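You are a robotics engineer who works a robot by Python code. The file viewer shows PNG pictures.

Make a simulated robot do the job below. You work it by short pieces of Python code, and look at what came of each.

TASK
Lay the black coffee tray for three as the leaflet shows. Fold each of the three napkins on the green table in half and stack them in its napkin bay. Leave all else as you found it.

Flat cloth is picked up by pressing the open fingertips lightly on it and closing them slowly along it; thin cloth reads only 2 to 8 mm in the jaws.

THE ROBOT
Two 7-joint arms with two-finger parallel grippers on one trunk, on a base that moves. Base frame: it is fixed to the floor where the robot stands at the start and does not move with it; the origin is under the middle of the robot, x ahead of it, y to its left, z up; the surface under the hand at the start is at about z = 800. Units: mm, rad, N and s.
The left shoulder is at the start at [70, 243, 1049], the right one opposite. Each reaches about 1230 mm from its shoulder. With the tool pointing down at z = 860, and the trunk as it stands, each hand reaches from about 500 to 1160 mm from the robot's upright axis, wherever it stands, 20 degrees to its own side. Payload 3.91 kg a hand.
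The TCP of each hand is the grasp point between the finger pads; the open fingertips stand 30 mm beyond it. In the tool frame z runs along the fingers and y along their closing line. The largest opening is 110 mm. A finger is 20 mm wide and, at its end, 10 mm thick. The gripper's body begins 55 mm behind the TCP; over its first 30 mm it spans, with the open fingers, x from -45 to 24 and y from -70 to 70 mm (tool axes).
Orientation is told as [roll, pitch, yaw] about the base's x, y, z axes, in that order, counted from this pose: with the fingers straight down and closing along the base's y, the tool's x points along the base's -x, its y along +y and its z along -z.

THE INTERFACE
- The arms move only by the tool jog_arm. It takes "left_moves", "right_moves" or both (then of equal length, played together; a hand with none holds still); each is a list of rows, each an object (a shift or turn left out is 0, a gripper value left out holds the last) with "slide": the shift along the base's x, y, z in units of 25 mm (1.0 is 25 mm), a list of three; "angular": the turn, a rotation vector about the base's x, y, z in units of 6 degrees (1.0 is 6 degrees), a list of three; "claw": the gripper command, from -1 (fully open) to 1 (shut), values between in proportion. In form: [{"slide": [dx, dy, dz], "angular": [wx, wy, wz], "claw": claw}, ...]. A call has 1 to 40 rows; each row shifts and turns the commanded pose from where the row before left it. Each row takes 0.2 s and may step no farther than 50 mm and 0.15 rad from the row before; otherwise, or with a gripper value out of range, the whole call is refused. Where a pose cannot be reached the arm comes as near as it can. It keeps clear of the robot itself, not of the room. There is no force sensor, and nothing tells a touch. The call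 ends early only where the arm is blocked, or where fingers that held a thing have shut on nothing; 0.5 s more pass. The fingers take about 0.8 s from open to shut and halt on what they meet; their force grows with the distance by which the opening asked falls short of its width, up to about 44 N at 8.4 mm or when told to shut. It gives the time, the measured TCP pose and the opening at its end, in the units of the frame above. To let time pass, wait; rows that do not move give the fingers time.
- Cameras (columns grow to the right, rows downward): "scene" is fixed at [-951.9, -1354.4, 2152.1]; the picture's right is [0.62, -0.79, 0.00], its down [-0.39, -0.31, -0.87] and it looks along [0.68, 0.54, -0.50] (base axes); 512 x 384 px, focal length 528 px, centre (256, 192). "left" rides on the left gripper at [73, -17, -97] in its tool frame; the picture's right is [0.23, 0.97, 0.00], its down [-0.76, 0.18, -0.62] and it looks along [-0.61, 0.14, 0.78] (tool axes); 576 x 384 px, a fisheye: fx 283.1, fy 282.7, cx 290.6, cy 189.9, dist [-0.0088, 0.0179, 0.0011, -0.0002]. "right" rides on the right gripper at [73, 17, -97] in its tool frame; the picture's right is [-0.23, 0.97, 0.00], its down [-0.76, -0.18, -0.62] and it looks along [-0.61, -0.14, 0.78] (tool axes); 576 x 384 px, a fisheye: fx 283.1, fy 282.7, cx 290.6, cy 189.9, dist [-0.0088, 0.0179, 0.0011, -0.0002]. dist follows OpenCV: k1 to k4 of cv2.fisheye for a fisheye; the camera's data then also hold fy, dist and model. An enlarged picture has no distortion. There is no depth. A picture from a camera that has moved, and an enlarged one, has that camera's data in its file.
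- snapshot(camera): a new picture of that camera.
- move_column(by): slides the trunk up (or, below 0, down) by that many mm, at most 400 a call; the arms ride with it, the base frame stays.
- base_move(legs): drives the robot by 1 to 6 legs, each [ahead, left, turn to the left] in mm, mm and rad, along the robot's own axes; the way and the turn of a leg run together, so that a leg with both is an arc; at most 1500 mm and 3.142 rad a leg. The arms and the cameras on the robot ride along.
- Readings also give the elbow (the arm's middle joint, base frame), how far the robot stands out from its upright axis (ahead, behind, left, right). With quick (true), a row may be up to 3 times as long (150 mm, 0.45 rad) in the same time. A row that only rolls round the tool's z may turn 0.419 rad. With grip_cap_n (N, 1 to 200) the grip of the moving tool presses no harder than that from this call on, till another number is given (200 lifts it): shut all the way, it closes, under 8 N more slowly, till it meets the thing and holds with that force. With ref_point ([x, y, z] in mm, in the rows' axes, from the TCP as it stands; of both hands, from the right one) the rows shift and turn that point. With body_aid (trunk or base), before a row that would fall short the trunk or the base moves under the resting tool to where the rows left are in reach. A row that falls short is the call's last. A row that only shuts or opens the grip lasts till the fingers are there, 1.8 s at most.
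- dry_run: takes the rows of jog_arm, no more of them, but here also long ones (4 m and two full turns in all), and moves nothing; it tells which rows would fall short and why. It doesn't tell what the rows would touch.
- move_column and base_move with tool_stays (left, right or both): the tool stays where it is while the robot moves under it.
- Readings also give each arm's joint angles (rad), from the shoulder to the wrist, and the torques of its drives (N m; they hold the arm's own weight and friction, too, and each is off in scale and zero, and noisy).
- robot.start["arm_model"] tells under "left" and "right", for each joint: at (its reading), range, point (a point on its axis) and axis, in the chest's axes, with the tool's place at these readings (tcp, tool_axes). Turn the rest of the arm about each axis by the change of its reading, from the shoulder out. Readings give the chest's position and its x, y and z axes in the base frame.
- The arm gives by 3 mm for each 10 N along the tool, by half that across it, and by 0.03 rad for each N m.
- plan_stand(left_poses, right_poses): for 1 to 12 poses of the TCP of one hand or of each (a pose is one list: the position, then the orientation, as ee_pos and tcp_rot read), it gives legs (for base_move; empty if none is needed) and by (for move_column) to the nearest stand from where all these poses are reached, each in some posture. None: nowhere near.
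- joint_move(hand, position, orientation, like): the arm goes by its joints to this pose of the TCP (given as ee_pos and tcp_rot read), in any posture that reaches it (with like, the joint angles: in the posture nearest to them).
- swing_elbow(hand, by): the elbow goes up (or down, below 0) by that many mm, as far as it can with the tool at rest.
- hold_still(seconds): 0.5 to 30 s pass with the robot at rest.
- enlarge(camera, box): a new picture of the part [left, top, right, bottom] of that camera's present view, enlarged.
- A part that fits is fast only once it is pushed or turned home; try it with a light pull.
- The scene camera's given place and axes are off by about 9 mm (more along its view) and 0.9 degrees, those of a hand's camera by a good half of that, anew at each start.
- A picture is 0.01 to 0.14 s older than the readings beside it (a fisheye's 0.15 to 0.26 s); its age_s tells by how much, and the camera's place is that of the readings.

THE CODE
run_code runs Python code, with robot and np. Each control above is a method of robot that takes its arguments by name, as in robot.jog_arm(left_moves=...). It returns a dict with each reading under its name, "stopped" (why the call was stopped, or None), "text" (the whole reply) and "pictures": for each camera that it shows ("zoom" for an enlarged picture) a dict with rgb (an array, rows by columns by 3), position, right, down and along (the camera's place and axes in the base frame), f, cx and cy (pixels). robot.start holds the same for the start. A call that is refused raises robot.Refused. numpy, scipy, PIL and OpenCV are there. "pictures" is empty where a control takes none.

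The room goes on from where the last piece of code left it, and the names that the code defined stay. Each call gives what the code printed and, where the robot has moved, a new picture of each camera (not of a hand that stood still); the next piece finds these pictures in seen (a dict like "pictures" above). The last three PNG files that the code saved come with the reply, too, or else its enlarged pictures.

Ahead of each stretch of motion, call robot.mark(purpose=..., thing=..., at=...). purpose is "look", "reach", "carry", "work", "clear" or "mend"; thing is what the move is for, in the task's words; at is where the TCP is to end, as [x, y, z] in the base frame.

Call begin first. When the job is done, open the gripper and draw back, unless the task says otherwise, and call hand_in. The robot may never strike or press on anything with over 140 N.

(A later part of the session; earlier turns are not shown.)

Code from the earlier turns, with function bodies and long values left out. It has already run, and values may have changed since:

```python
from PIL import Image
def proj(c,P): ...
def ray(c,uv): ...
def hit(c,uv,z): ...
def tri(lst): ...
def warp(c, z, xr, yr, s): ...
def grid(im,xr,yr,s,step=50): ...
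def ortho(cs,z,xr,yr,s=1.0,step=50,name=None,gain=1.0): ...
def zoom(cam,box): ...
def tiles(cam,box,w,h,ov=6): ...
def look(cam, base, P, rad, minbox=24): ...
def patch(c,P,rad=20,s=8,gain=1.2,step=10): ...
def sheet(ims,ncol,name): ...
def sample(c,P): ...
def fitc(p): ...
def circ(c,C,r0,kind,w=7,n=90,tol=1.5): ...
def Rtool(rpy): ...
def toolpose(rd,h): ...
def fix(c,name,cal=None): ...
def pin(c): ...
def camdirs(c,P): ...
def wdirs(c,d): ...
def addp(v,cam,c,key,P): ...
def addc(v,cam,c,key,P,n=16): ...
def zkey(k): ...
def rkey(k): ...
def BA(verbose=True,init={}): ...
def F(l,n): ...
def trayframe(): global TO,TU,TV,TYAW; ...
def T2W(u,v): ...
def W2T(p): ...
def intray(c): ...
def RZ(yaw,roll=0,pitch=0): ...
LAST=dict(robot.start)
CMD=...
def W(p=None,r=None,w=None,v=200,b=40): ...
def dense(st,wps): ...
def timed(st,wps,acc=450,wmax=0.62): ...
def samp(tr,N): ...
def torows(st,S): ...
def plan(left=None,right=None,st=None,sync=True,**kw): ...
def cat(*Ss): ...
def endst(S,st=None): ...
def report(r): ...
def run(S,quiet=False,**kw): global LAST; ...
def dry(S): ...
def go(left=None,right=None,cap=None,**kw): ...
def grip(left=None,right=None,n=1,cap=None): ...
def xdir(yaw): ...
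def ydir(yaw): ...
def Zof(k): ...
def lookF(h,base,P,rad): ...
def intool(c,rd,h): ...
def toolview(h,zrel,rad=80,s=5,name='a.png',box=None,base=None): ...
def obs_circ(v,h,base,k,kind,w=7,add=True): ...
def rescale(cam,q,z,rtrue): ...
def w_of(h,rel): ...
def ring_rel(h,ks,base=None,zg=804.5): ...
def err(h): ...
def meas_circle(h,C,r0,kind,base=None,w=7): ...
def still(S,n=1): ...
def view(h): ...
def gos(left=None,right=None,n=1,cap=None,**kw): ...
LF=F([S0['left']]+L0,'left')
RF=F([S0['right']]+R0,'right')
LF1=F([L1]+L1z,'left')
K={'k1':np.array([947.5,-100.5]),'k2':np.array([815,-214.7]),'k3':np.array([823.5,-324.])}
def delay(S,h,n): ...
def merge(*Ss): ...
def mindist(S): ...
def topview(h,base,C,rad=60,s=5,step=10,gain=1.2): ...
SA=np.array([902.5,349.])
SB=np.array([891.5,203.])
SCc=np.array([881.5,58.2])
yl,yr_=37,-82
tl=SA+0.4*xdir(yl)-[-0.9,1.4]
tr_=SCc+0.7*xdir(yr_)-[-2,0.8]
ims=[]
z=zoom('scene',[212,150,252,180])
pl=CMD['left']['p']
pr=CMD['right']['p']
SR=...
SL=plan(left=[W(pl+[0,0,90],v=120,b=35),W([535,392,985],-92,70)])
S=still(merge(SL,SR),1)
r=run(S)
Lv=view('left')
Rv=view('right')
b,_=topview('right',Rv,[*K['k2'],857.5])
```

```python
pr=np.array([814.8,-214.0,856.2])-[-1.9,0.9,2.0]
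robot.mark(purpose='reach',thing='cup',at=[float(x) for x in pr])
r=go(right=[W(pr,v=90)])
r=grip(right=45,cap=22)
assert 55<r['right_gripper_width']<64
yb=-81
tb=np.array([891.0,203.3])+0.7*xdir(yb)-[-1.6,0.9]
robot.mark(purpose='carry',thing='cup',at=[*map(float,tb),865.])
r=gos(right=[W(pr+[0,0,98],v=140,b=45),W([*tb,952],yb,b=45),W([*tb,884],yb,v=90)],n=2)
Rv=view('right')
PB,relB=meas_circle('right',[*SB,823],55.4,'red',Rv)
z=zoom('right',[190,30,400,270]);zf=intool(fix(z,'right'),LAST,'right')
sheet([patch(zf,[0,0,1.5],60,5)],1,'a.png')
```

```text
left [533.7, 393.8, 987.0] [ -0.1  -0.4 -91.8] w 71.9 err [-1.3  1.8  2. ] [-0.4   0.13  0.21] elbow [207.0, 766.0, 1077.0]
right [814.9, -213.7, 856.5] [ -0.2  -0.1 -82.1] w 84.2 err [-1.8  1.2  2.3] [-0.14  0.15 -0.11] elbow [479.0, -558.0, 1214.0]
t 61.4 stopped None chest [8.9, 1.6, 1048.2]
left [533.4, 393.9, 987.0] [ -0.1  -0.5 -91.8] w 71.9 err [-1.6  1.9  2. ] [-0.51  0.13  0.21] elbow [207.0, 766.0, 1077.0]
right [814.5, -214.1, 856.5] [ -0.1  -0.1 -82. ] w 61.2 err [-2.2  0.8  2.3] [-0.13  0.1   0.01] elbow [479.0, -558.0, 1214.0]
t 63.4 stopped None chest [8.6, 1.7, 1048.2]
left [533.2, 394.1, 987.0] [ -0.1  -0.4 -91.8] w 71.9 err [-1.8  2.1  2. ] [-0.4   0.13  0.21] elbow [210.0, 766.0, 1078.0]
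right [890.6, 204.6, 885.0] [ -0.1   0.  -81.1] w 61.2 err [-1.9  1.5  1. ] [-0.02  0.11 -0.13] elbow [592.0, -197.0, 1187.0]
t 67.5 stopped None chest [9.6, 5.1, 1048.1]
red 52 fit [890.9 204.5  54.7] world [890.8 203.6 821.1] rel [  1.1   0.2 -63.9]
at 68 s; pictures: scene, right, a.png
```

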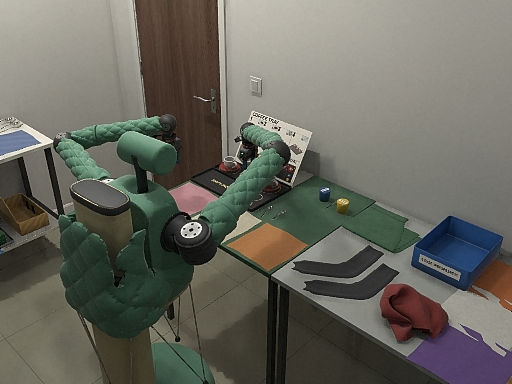

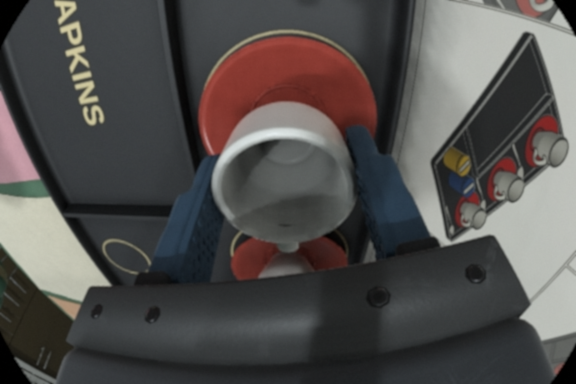

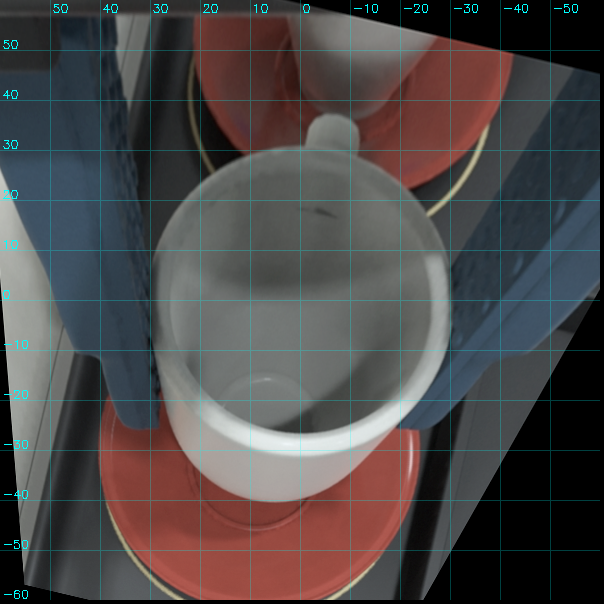

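```python
pr=CMD['right']['p']+[0.2,-0.6,0];pr[2]=864.8
robot.mark(purpose='carry',thing='cup',at=[float(x) for x in pr])
r=gos(right=[W([pr[0],pr[1],872],v=60,b=5),W(pr,v=25)],n=1)
robot.mark(purpose='clear',thing='cup',at=[float(x) for x in pr+[0,0,60]])
r=grip(right=84,n=2)
g=np.array([667.6,-73.7]);ys=11.5
robot.mark(purpose='reach',thing='spoon',at=[*map(float,g),880.])
r=gos(right=[W(pr+[0,0,85],-81,84,v=120,b=35),W([g[0]+15,g[1]+20,925],ys,30,b=40),W([*g,880],ys,28,v=120)],n=2)
Rv=view('right')
a,zfs=topview('right',Rv,[700,-95,804],75,6)
sheet([a],1,'a.png')
ims=[]
for cs in (LF,RF,LF1):
    raw=ortho(cs,802,(630,775),(-150,-35),4,step=0); ims.append(grid(raw,(630,775),(-150,-35),4,10))
sheet(ims,3,'b.png')
z=zoom('scene',[215,150,295,210]);Image.fromarray(z['rgb']).resize((1024,768),Image.LANCZOS).save('c.png')
```

```text
left [533.2, 393.9, 987.2] [ -0.1  -0.4 -91.8] w 71.9 err [-1.8  1.9  2.2] [-0.4   0.13  0.21] elbow [210.0, 765.0, 1077.0]
right [891.0, 203.5, 866.9] [ -0.1   0.  -81.2] w 61.2 err [-1.7  1.   2.1] [-0.02  0.11 -0.19] elbow [593.0, -194.0, 1181.0]
t 68.5 stopped None chest [9.4, 5.1, 1047.7]
left [533.3, 393.9, 987.0] [ -0.1  -0.4 -91.8] w 71.9 err [-1.7  1.9  2. ] [-0.4   0.13  0.21] elbow [210.0, 765.0, 1077.0]
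right [891.0, 203.8, 866.0] [ -0.3  -0.1 -81.2] w 84.2 err [-1.7  1.3  1.2] [-0.16  0.27 -0.19] elbow [594.0, -193.0, 1180.0]
t 69.4 stopped None chest [9.5, 5.1, 1047.6]
left [533.5, 393.9, 986.9] [ -0.1  -0.5 -91.8] w 71.9 err [-1.5  1.9  1.9] [-0.51  0.13  0.21] elbow [208.0, 766.0, 1077.0]
right [665.6, -71.8, 880.9] [-0.2  0.  11.5] w 27.2 err [-2.   1.9  0.9] [-0.22 -0.05  0.02] elbow [502.0, -533.0, 1201.0]
t 73.8 stopped None chest [8.3, 2.4, 1048.7]
at 74 s; pictures: scene, right, a.png, b.png, c.png
```

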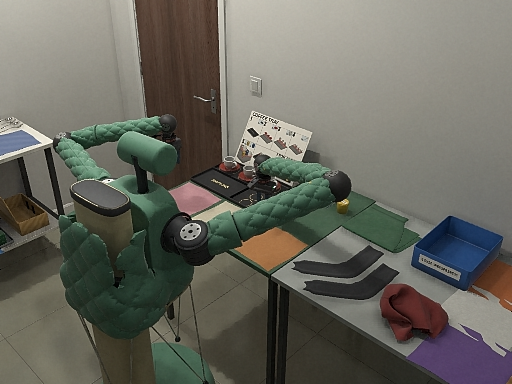

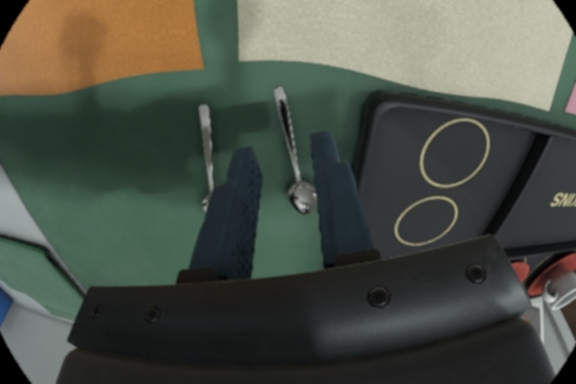

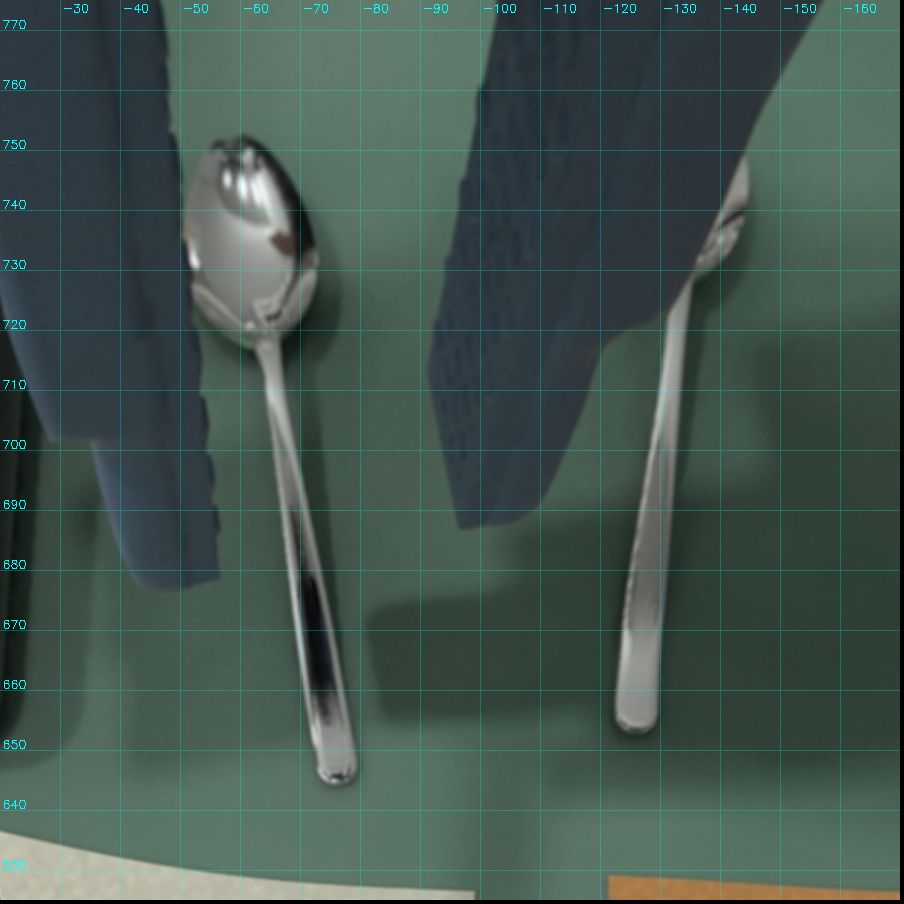

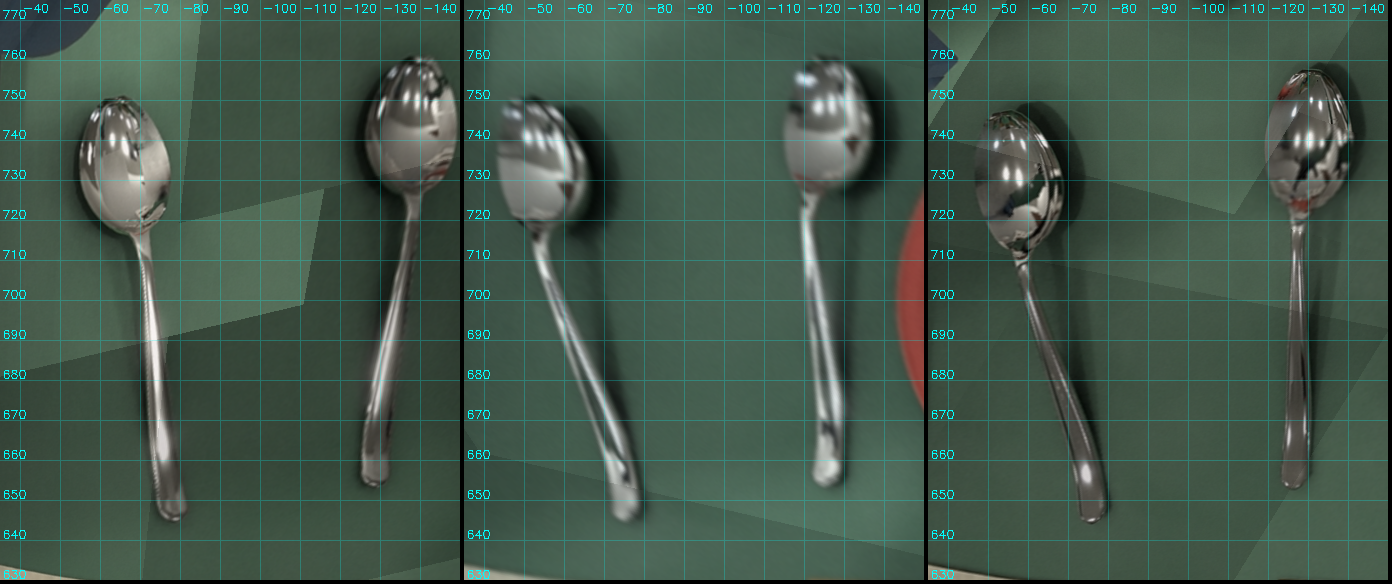

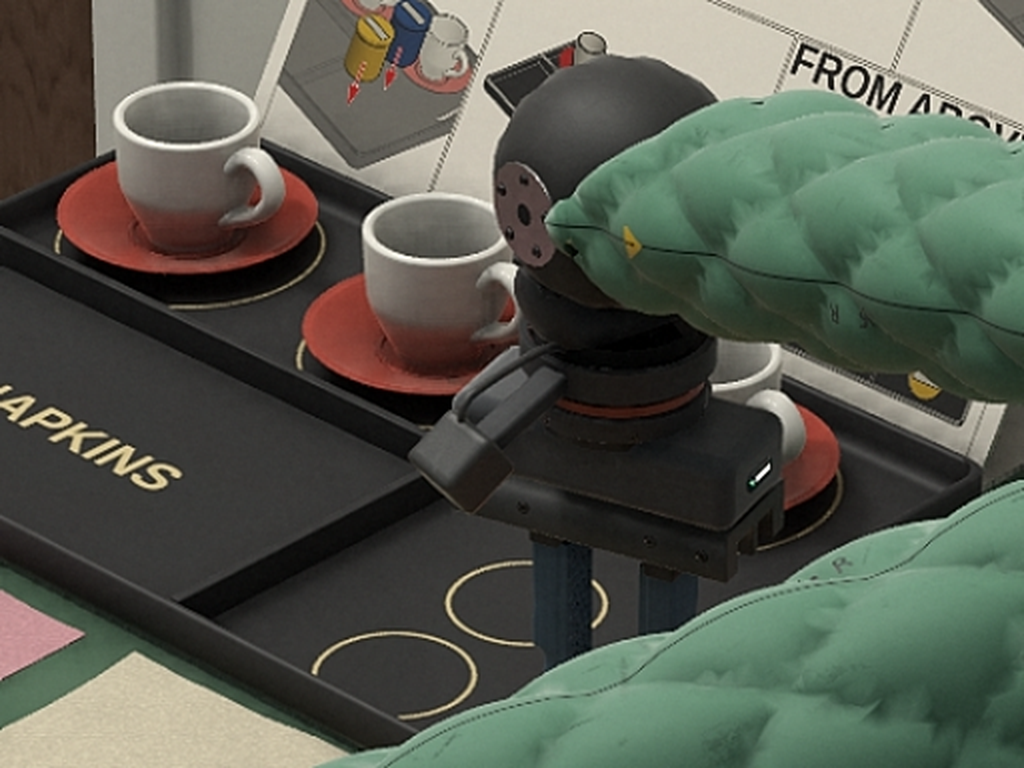

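```python
ys=9.
p=np.array([666.4,-72.7,830.7])-[-1.8,1.5,1.6]
robot.mark(purpose='reach',thing='spoon',at=[float(x) for x in p])
r=gos(right=[W(p+[0,0,10],ys,v=90,b=5),W(p,ys,v=30)],n=0)
r=grip(right=0,cap=30)
z=zoom('right',[240,90,350,230]);Image.fromarray(z['rgb']).save('b.png')
zf=intool(fix(z,'right'),LAST,'right')
sheet([grid(warp(zf,-26,(-30,100),(-30,30),6)[0],(-30,100),(-30,30),6,10)],1,'a.png')
```

```text
left [533.4, 393.8, 987.1] [ -0.1  -0.4 -91.8] w 71.9 err [-1.6  1.8  2.1] [-0.4   0.13  0.21] elbow [208.0, 766.0, 1077.0]
right [665.6, -72.4, 830.3] [-0.1 -0.2  9.2] w 27.2 err [-2.6  1.8  1.2] [-0.09 -0.19  0.22] elbow [512.0, -529.0, 1178.0]
t 75.2 stopped None chest [8.3, 2.3, 1048.3]
left [533.4, 393.9, 987.0] [ -0.1  -0.5 -91.8] w 71.9 err [-1.6  1.9  2. ] [-0.51  0.13  0.21] elbow [208.0, 766.0, 1077.0]
right [666.1, -72.1, 830.3] [-0.3  0.1  9. ] w 5.4 err [-2.1  2.1  1.2] [-0.3   0.07 -0.  ] elbow [513.0, -528.0, 1178.0]
t 76.9 stopped None chest [8.3, 2.4, 1048.3]
at 77 s; pictures: scene, right, b.png, a.png
```

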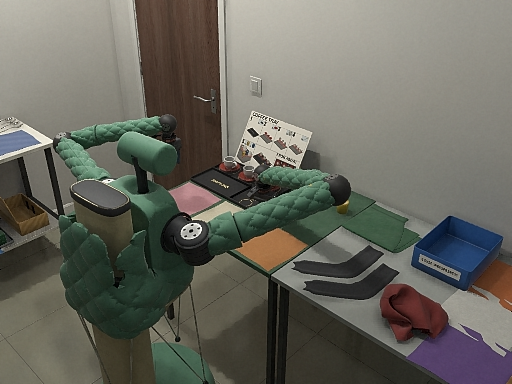

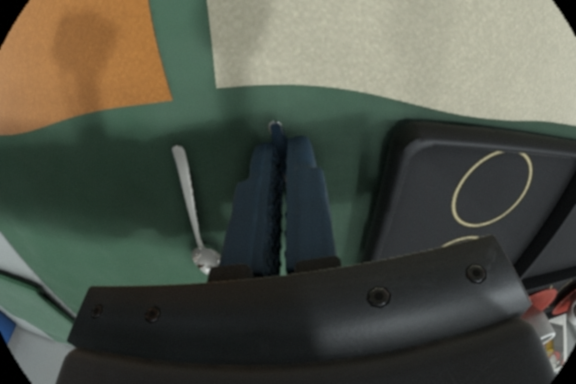

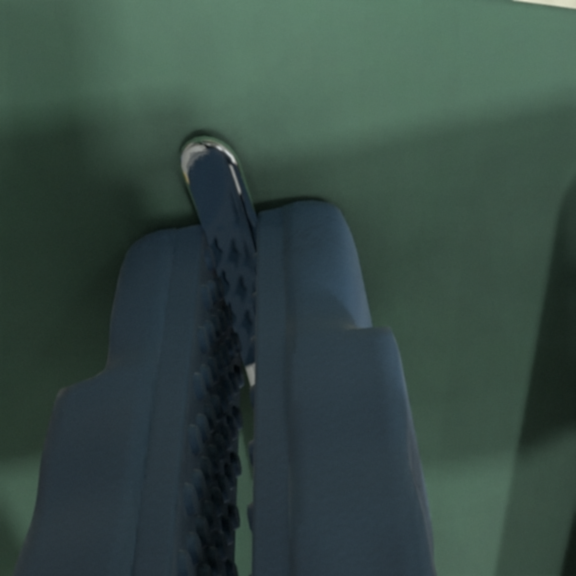

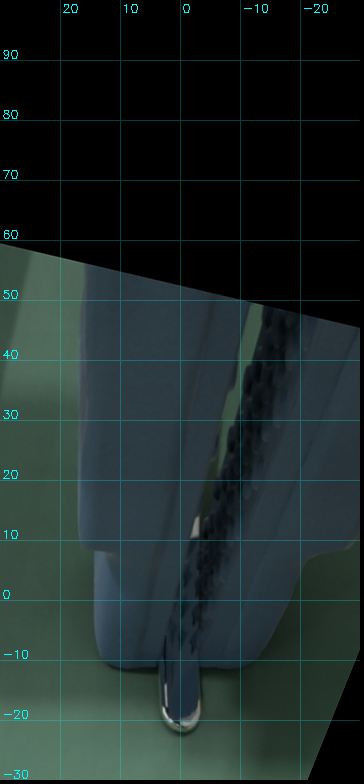

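```python
ty=float(np.degrees(TYAW))
mid=(np.array([902.3,348.5])+np.array([891.,203.5]))/2
t=mid-30*TU-[-1.6,1.2]
p=CMD['right']['p']
robot.mark(purpose='carry',thing='spoon',at=[*map(float,t),836.])
r=gos(right=[W(p+[0,0,80],v=130,b=45),W([t[0]-5,t[1],925],ty,b=35),W([*t,862],ty,v=90)],n=2)
Rv=view('right')
PA,relA=meas_circle('right',[*SA,822.5],55.4,'red',Rv)
PB,relB=meas_circle('right',[*SB,822.5],55.4,'red',Rv)
z=zoom('scene',[218,152,266,188]);Image.fromarray(z['rgb']).resize((1024,768),Image.LANCZOS).save('c.png')
z=zoom('left',[450,130,570,280]);Image.fromarray(z['rgb']).resize((800,800),Image.LANCZOS).save('b.png')
```

```text
left [533.4, 394.0, 986.9] [ -0.1  -0.5 -91.8] w 71.9 err [-1.6  2.   1.9] [-0.51  0.13  0.21] elbow [210.0, 765.0, 1078.0]
right [866.9, 278.7, 863.8] [-0.3 -0.2 -3.8] w 5.5 err [-1.4  1.9  1.8] [-0.3  -0.15  0.08] elbow [596.0, -147.0, 1139.0]
t 81.5 stopped None chest [9.5, 5.6, 1048.1]
red 53 fit [902.8 349.7  56.1] world [901.5 349.1 824.1] rel [ 29.7  72.8 -39.4]
red 39 fit [892.7 201.4  56.4] world [891.  203.3 824.9] rel [ 28.9 -73.5 -39.4]
at 82 s; pictures: scene, right, c.png, b.png
```

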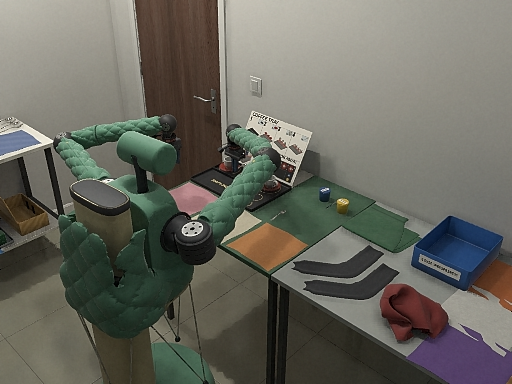

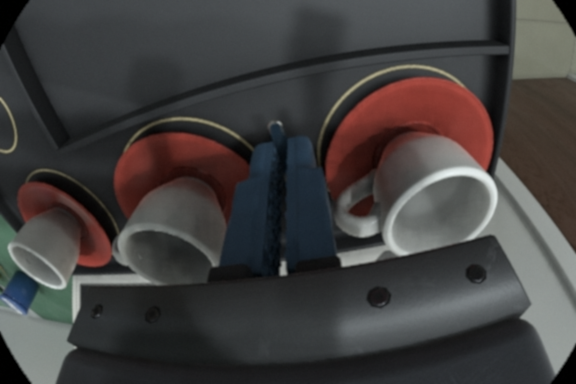

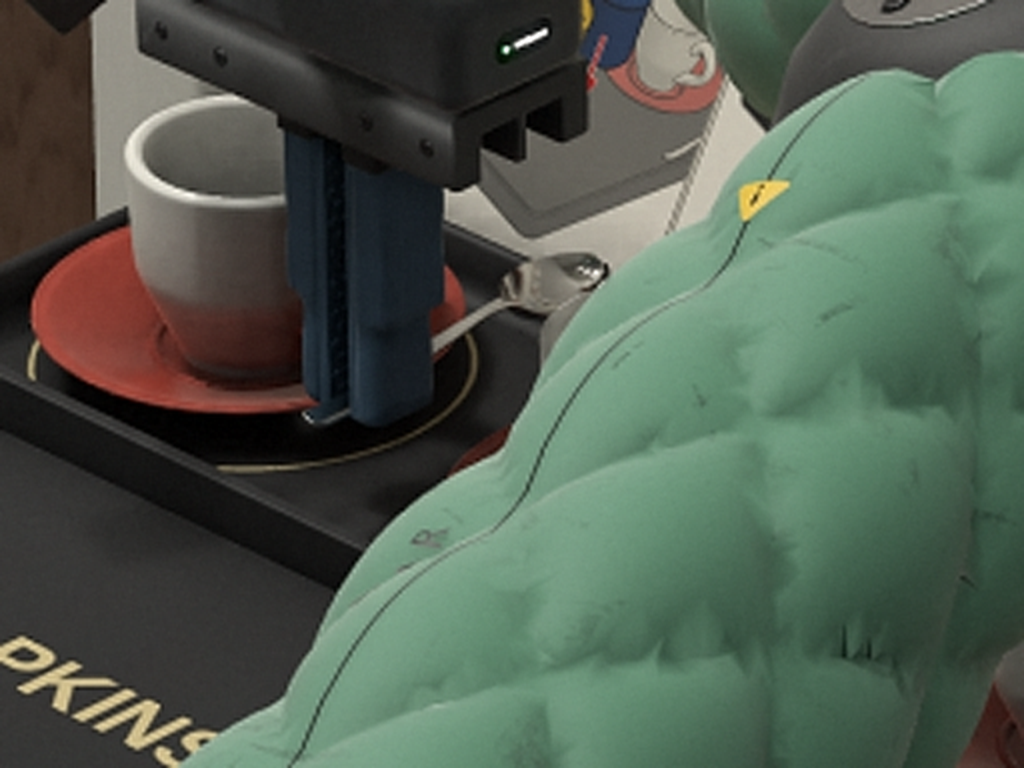

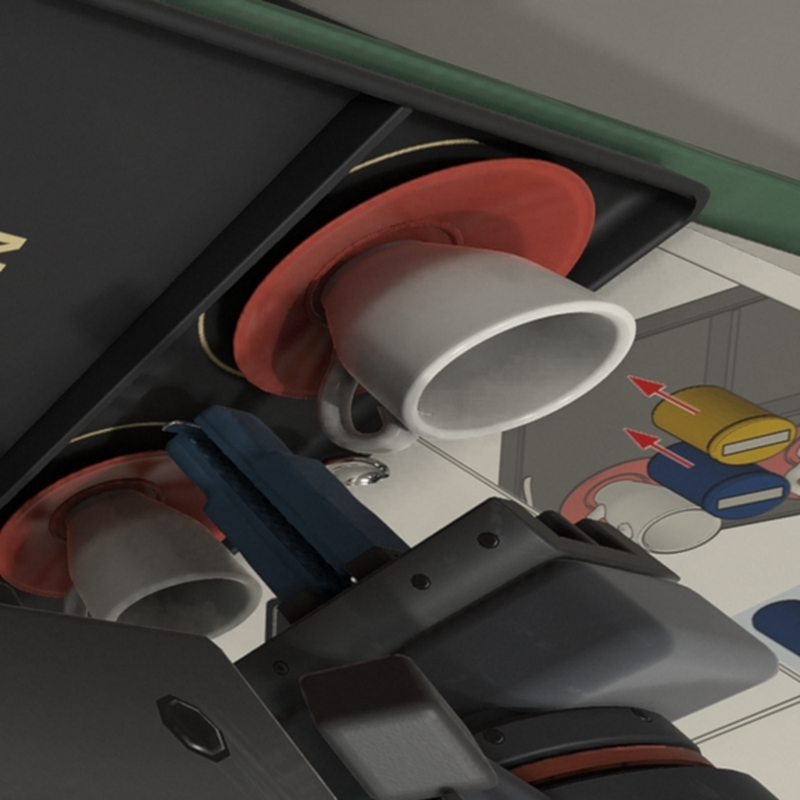

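```python
p=CMD['right']['p']+[0,-0.3,0];p[2]=835.4
robot.mark(purpose='carry',thing='spoon',at=[float(x) for x in p])
r=gos(right=[W(p+[0,0,8],v=60,b=5),W(p,v=25)],n=1)
robot.mark(purpose='clear',thing='spoon',at=[float(x) for x in p+[0,0,60]])
r=grip(right=13)
g=np.array([675,-127.6]);ys=-4
robot.mark(purpose='reach',thing='spoon',at=[*map(float,g),865.])
r=gos(right=[W(p+[0,0,35],ty,13,v=80,b=10),W(p+[-8,0,85],ty,13,v=140,b=30),W([g[0]+15,g[1]+25,910],ys,28,b=40),W([*g,865],ys,28,v=120)],n=2)
Rv=view('right')
a,zfs=topview('right',Rv,[700,-127,804],65,6)
sheet([a],1,'a.png')
z=zoom('scene',[218,152,266,188]);Image.fromarray(z['rgb']).resize((1024,768),Image.LANCZOS).save('c.png')
```

```text
left [533.4, 394.1, 986.9] [ -0.1  -0.5 -91.8] w 71.9 err [-1.6  2.1  1.9] [-0.51  0.13  0.21] elbow [210.0, 765.0, 1078.0]
right [866.5, 278.0, 836.9] [-0.3 -0.1 -3.8] w 5.5 err [-1.8  1.5  1.5] [-0.29 -0.1   0.08] elbow [598.0, -147.0, 1124.0]
t 82.6 stopped None chest [9.6, 5.7, 1048.1]
left [533.4, 394.1, 986.9] [ -0.1  -0.5 -91.8] w 71.9 err [-1.6  2.1  1.9] [-0.51  0.13  0.21] elbow [210.0, 765.0, 1078.0]
right [866.8, 278.7, 837.0] [-0.3 -0.1 -3.8] w 13.5 err [-1.5  2.2  1.6] [-0.29 -0.1   0.08] elbow [598.0, -145.0, 1123.0]
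t 83.2 stopped None chest [9.6, 5.7, 1048.1]
left [533.4, 393.8, 987.0] [ -0.1  -0.5 -91.8] w 71.9 err [-1.6  1.8  2. ] [-0.51  0.13  0.21] elbow [208.0, 766.0, 1077.0]
right [673.6, -126.0, 867.3] [-0.1 -0.1 -3.7] w 26.5 err [-1.4  1.6  2.3] [-0.12 -0.11  0.28] elbow [475.0, -571.1, 1196.0]
t 87.8 stopped None chest [8.1, 1.9, 1048.0]
at 88 s; pictures: scene, right, a.png, c.png
```

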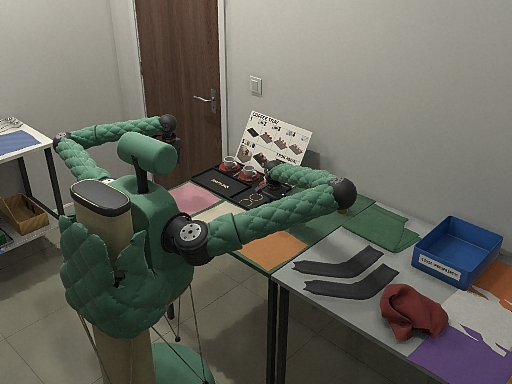

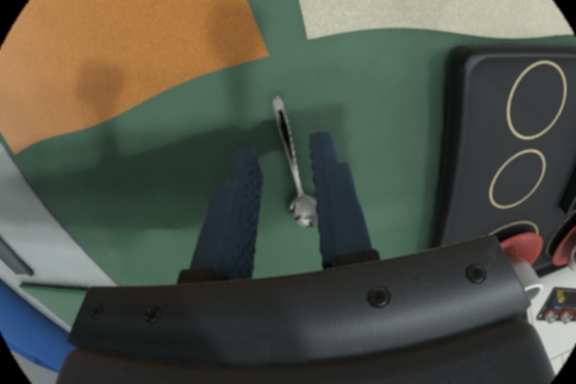

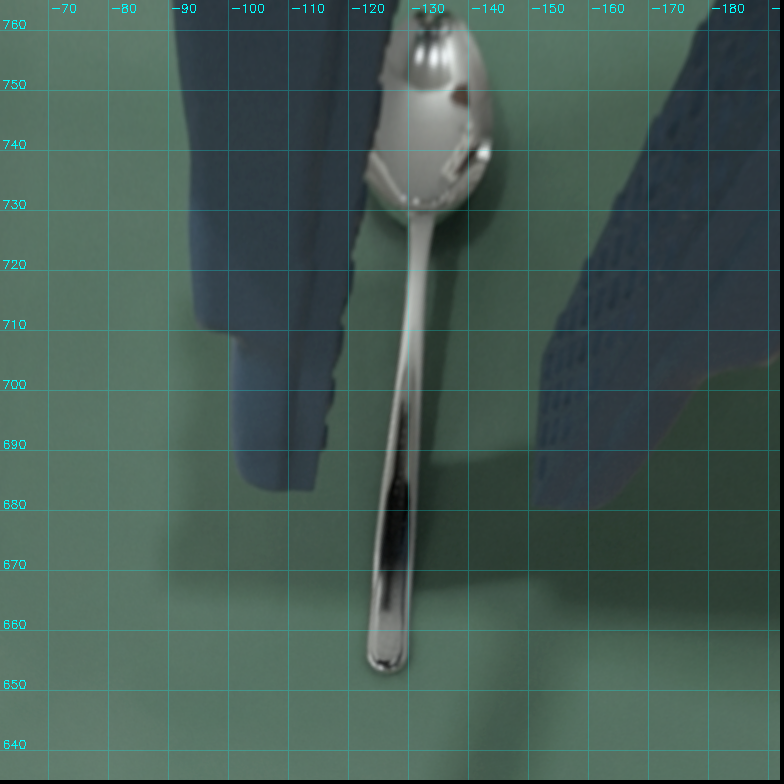

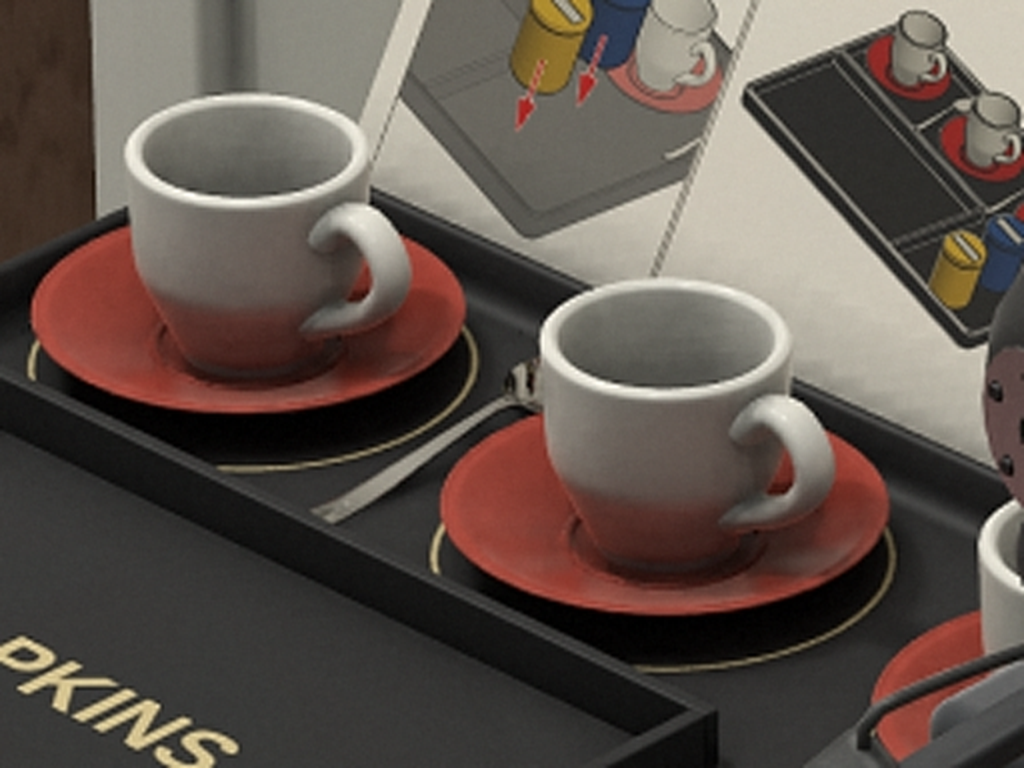

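```python
ys=-3.6
p=np.array([674.8,-127.7,830.6])-[-1.8,1.6,1.8]
robot.mark(purpose='reach',thing='spoon',at=[float(x) for x in p])
r=gos(right=[W(p+[0,0,10],ys,v=90,b=5),W(p,ys,v=30)],n=0)
r=grip(right=0,cap=30)
assert r['right_gripper_width']>3.5
mid=(np.array([891.,203.4])+np.array([880.9,58.2]))/2
t=mid-30*TU-[-1.6,1.5]
robot.mark(purpose='carry',thing='spoon',at=[*map(float,t),836.])
r=gos(right=[W(p+[0,0,80],v=130,b=45),W([t[0]-5,t[1],925],ty,b=35),W([*t,862],ty,v=90)],n=2)
Rv=view('right')
PB,relB=meas_circle('right',[*SB,822.5],55.4,'red',Rv)
PC,relC=meas_circle('right',[*SCc,822.5],55.4,'red',Rv)
z=zoom('left',[420,170,540,300]);Image.fromarray(z['rgb']).resize((800,800),Image.LANCZOS).save('b.png')
```

```text
left [533.4, 393.9, 987.0] [ -0.1  -0.5 -91.8] w 71.9 err [-1.6  1.9  2. ] [-0.51  0.13  0.21] elbow [208.0, 766.0, 1077.0]
right [675.2, -127.2, 830.6] [-0.1 -0.1 -3.7] w 26.5 err [-1.4  2.1  1.8] [-0.12 -0.11 -0.12] elbow [483.0, -570.0, 1176.0]
t 89.1 stopped None chest [8.3, 2.0, 1048.1]
left [533.4, 393.9, 987.0] [ -0.1  -0.5 -91.8] w 71.9 err [-1.6  1.9  2. ] [-0.51  0.13  0.21] elbow [208.0, 766.0, 1077.0]
right [674.8, -127.0, 830.3] [-0.2  0.  -3.8] w 5.4 err [-1.8  2.3  1.5] [-0.17  0.01 -0.18] elbow [484.0, -569.0, 1176.0]
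t 90.2 stopped None chest [8.1, 2.0, 1048.1]
left [533.2, 394.1, 987.0] [ -0.1  -0.5 -91.8] w 71.9 err [-1.8  2.1  2. ] [-0.51  0.13  0.21] elbow [209.0, 766.0, 1077.0]
right [856.1, 134.1, 863.2] [-0.3  0.1 -3.7] w 5.5 err [-1.5  2.8  1.2] [-0.28  0.13  0.14] elbow [597.0, -291.0, 1164.0]
t 93.7 stopped None chest [9.5, 4.4, 1047.9]
red 54 fit [891.8 203.5  55.6] world [891.4 203.3 823.1] rel [ 30.8  71.6 -39.7]
red 39 fit [881.6  58.   55.8] world [880.9  58.7 823.5] rel [ 29.7 -73.4 -40. ]
at 94 s; pictures: scene, right, b.png
```

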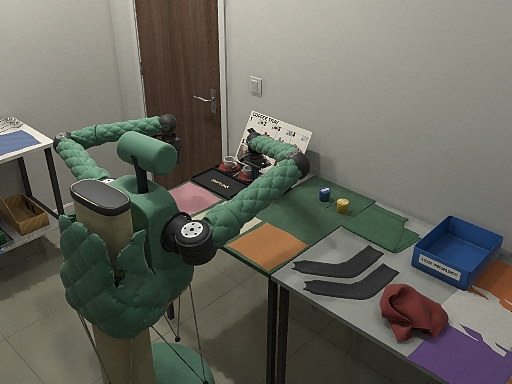

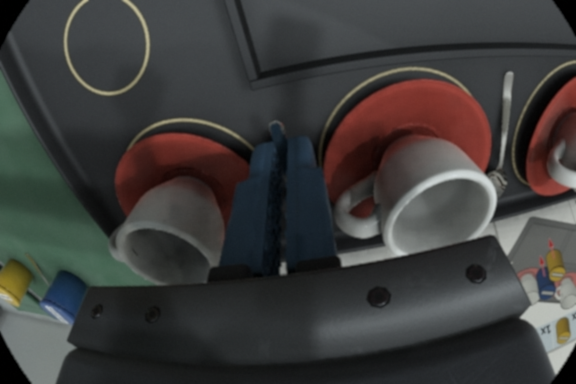

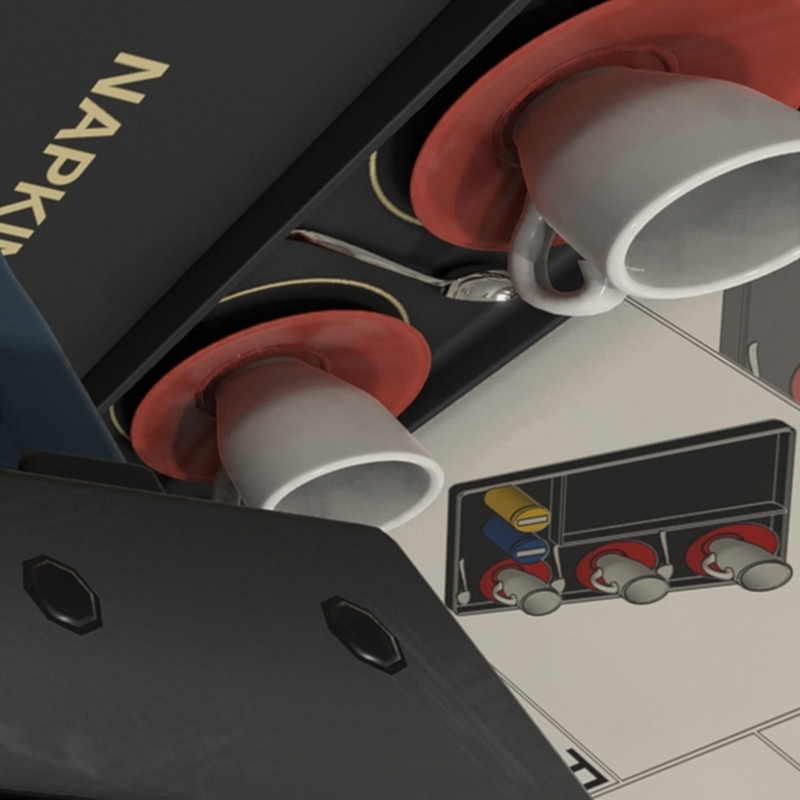

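```python
p=CMD['right']['p']+[0,-0.8,0];p[2]=835.6
robot.mark(purpose='carry',thing='spoon',at=[float(x) for x in p])
r=gos(right=[W(p+[0,0,8],v=60,b=5),W(p,v=25)],n=1)
robot.mark(purpose='clear',thing='spoon',at=[float(x) for x in p+[0,0,60]])
r=grip(right=13)
g=np.array([927.3,-271.1]);ys=-12
robot.mark(purpose='reach',thing='spoon',at=[*map(float,g),875.])
r=gos(right=[W(p+[0,0,35],ty,13,v=80,b=10),W(p+[-3,0,92],ty,13,v=140,b=25),W([g[0],g[1],925],ys,24,b=25),W([*(g-[-1.6,1.5]),875],ys,24,v=100)],n=2)
Rv=view('right')
a,zfs=topview('right',Rv,[960,-275,804],65,6)
sheet([a],1,'a.png')
z=zoom('scene',[228,157,292,205]);Image.fromarray(z['rgb']).resize((1024,768),Image.LANCZOS).save('c.png')
```

```text
left [533.4, 393.9, 987.0] [ -0.1  -0.5 -91.8] w 71.9 err [-1.6  1.9  2. ] [-0.51  0.13  0.21] elbow [209.0, 766.0, 1077.0]
right [856.1, 132.9, 836.8] [-0.3  0.1 -3.8] w 5.5 err [-1.5  2.4  1.2] [-0.28  0.13  0.08] elbow [600.0, -291.0, 1150.0]
t 95.0 stopped None chest [9.6, 4.3, 1047.8]
left [533.5, 394.0, 986.9] [ -0.1  -0.5 -91.8] w 71.9 err [-1.5  2.   1.9] [-0.51  0.13  0.21] elbow [209.0, 766.0, 1077.0]
right [856.3, 132.9, 836.6] [-0.2  0.  -3.7] w 12.5 err [-1.3  2.4  1. ] [-0.23  0.02  0.14] elbow [600.0, -291.0, 1150.0]
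t 95.9 stopped None chest [9.5, 4.4, 1047.8]
left [533.4, 393.7, 987.1] [ -0.1  -0.4 -91.8] w 71.9 err [-1.6  1.7  2.1] [-0.4   0.13  0.21] elbow [207.0, 766.0, 1077.0]
right [928.0, -270.0, 877.1] [ -0.3   0.1 -11.8] w 23.9 err [-0.9  2.6  2.1] [-0.26  0.17  0.2 ] elbow [508.0, -543.0, 1160.0]
t 100.0 stopped None chest [9.2, 1.5, 1047.9]
at 100 s; pictures: scene, right, a.png, c.png
```

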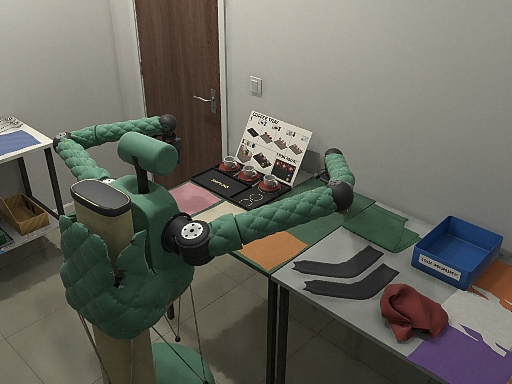

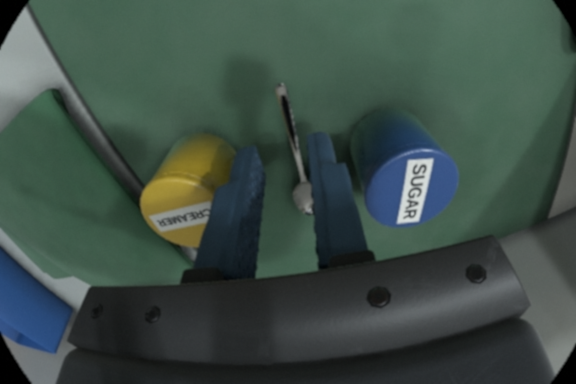

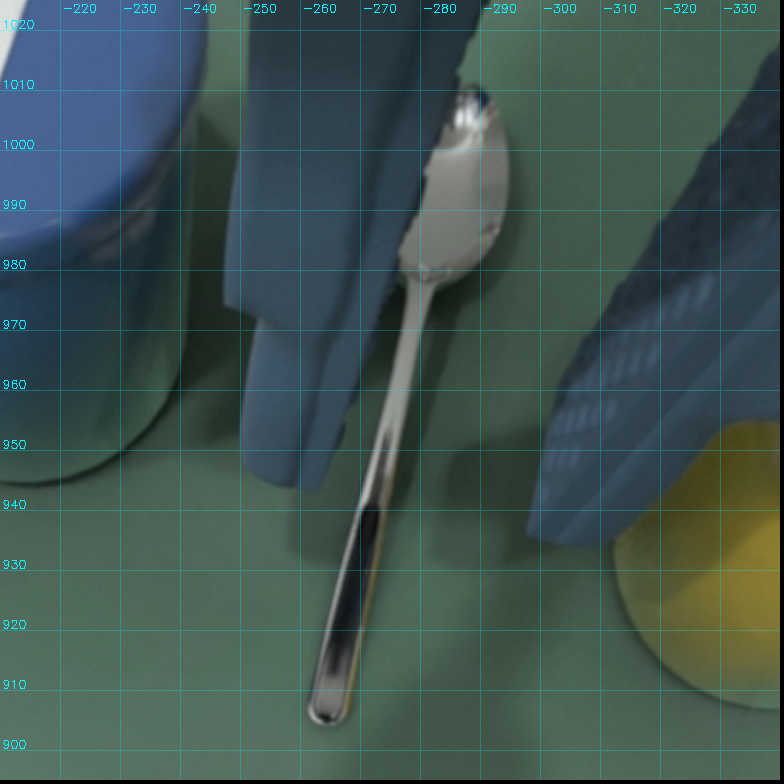

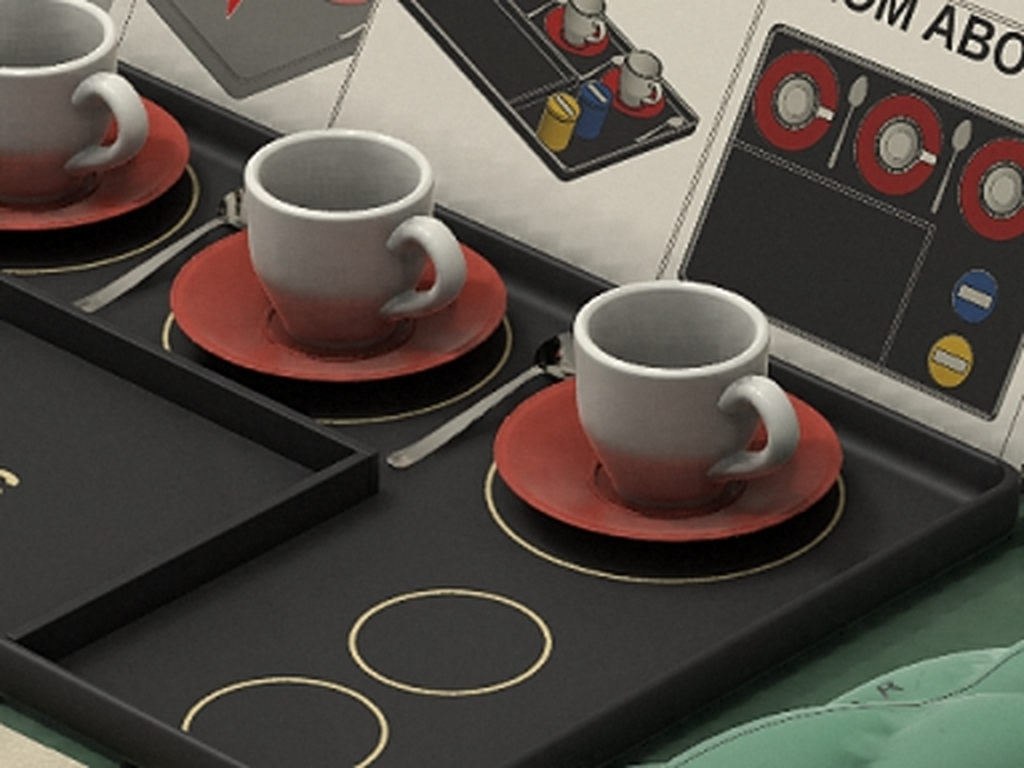

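```python
ys=-11.8
p=np.array([926,-269,830.6])-[-1.2,2.4,1.8]
robot.mark(purpose='reach',thing='spoon',at=[float(x) for x in p])
r=gos(right=[W(p+[0,0,10],ys,v=90,b=5),W(p,ys,v=30)],n=0)
r=grip(right=0,cap=30)
assert r['right_gripper_width']>3.5
t=np.array([880.9,58.2])-69.5*TV-30*TU-[-1.5,2.3]
robot.mark(purpose='carry',thing='spoon',at=[*map(float,t),836.])
r=gos(right=[W(p+[0,0,85],v=130,b=25),W([t[0],t[1]-4,915],ty,b=35),W([*t,860],ty,v=90)],n=2)
Rv=view('right')
PC,relC=meas_circle('right',[*SCc,822.5],55.4,'red',Rv)
z=zoom('right',[130,20,430,270]);zf=intray(fix(z,'right'))
print(W2T(np.array(LAST['right_ee_pos'])))
sheet([grid(np.clip(255*(warp(zf,zz,(-130,30),(-115,5),4.5)[0]/255.)**0.6,0,255).astype(np.uint8),(-130,30),(-115,5),4.5,10) for zz in (807.7,822)],2,'a.png')
```

```text
left [533.4, 394.0, 987.0] [ -0.1  -0.5 -91.8] w 71.9 err [-1.6  2.   2. ] [-0.51  0.13  0.21] elbow [207.0, 766.0, 1077.0]
right [926.3, -268.6, 830.6] [ -0.4   0.2 -11.9] w 23.9 err [-0.9  2.8  1.8] [-0.35  0.31 -0.12] elbow [513.0, -542.0, 1137.0]
t 101.4 stopped None chest [9.3, 1.6, 1047.9]
left [533.4, 393.9, 987.0] [ -0.1  -0.5 -91.8] w 71.9 err [-1.6  1.9  2. ] [-0.51  0.13  0.21] elbow [207.0, 766.0, 1077.0]
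right [926.0, -268.8, 830.7] [ -0.3   0.1 -11.9] w 5.6 err [-1.2  2.6  1.9] [-0.26  0.17 -0.12] elbow [512.0, -543.0, 1137.0]
t 102.8 stopped None chest [9.0, 1.7, 1047.9]
left [533.2, 394.1, 987.0] [ -0.1  -0.5 -91.8] w 71.9 err [-1.8  2.1  2. ] [-0.51  0.13  0.21] elbow [208.0, 766.0, 1078.0]
right [846.6, -8.6, 861.3] [-0.1  0.1 -4.1] w 5.6 err [-1.2  2.8  1.3] [-0.11  0.12 -0.26] elbow [568.0, -419.0, 1170.0]
t 106.1 stopped None chest [9.3, 3.2, 1048.9]
red 46 fit [881.3  58.   55.5] world [881.2  58.  822.7] rel [ 29.8  69.  -38.4]
[-30.66468636 -68.66140427]
at 106 s; pictures: scene, right, a.png
```

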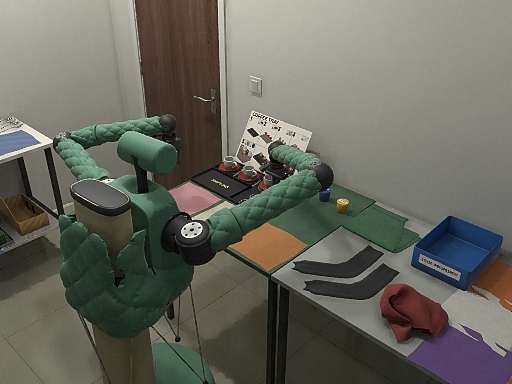

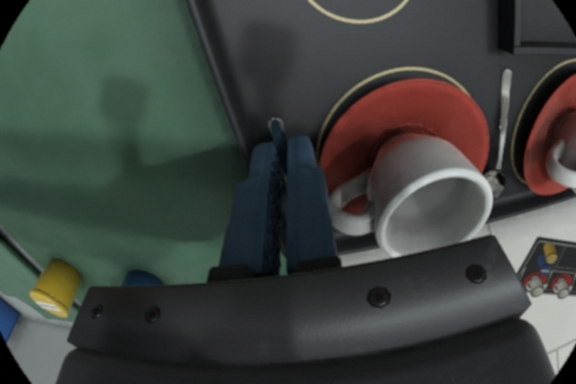

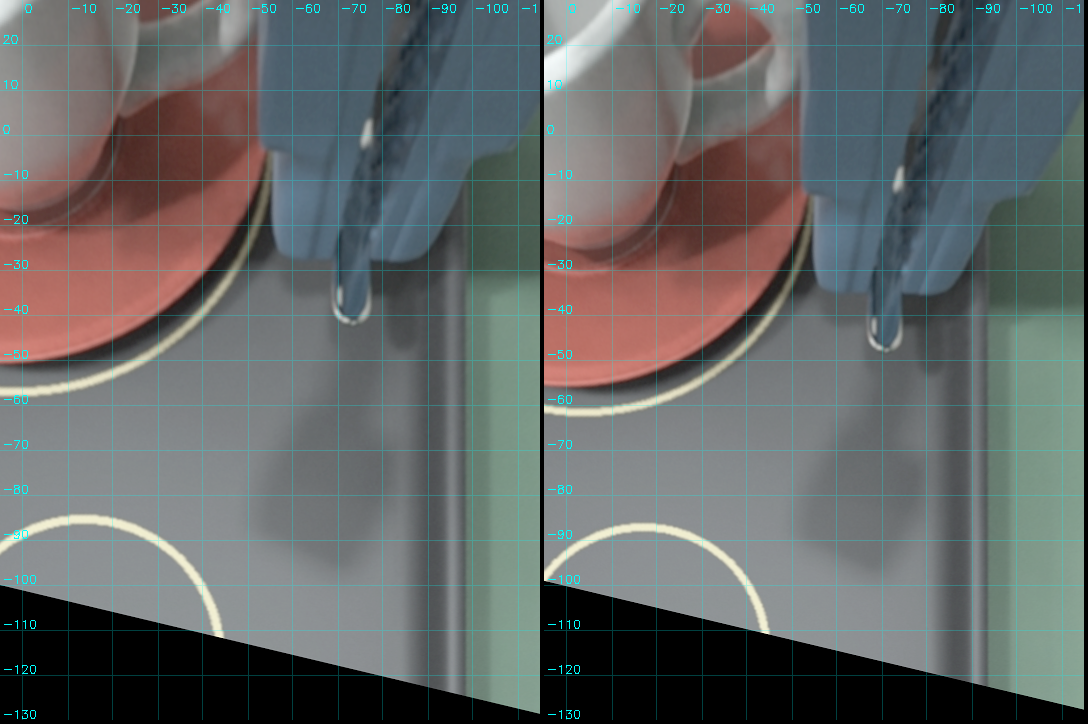

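```python
p=CMD['right']['p']+[0.3,-1.3,0];p[2]=835.6
robot.mark(purpose='carry',thing='spoon',at=[float(x) for x in p])
r=gos(right=[W(p+[0,0,8],v=60,b=5),W(p,v=25)],n=1)
robot.mark(purpose='clear',thing='spoon',at=[float(x) for x in p+[0,0,60]])
r=grip(right=12.5)
g=np.array([971.5,-215.3]);yt=-4
robot.mark(purpose='reach',thing='sugar tin',at=[*map(float,g),905.])
r=gos(right=[W(p+[0,0,35],ty,12.5,v=80,b=10),W(p+[0,-12,88],ty,14,v=140,b=25),W([g[0]-8,g[1]+10,925],yt,78,b=25),W([*(g-[-1.2,2.4]),905],yt,80,v=100)],n=2)
Rv=view('right')
a,zfs=topview('right',Rv,[*g,858.5],45,7)
sheet([a],1,'a.png')
z=zoom('scene',[240,162,304,210]);Image.fromarray(z['rgb']).resize((1024,768),Image.LANCZOS).save('c.png')
```

```text
left [533.4, 394.0, 987.0] [ -0.1  -0.5 -91.8] w 71.9 err [-1.6  2.   2. ] [-0.51  0.13  0.21] elbow [208.0, 766.0, 1077.0]
right [846.9, -10.7, 837.0] [ 0.   0.2 -4.1] w 5.6 err [-1.2  2.   1.4] [ 0.02  0.23 -0.26] elbow [571.0, -418.0, 1161.0]
t 107.5 stopped None chest [9.3, 3.2, 1048.5]
left [533.4, 393.9, 987.0] [ -0.1  -0.5 -91.8] w 71.9 err [-1.6  1.9  2. ] [-0.51  0.13  0.21] elbow [208.0, 766.0, 1077.0]
right [847.2, -10.4, 837.4] [-0.1  0.2 -3.6] w 12.6 err [-0.9  2.3  1.8] [-0.1   0.18  0.25] elbow [571.0, -417.0, 1161.0]
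t 108.3 stopped None chest [9.3, 3.2, 1048.6]
left [533.3, 394.0, 987.0] [ -0.1  -0.5 -91.8] w 71.9 err [-1.7  2.   2. ] [-0.51  0.13  0.21] elbow [207.0, 766.0, 1078.0]
right [971.2, -215.6, 906.8] [-0.4 -0.1 -3.9] w 79.6 err [-1.5  2.1  1.8] [-0.41 -0.09  0.1 ] elbow [542.1, -484.0, 1164.0]
t 111.2 stopped None chest [9.5, 2.1, 1049.1]
at 111 s; pictures: scene, right, a.png, c.png
```

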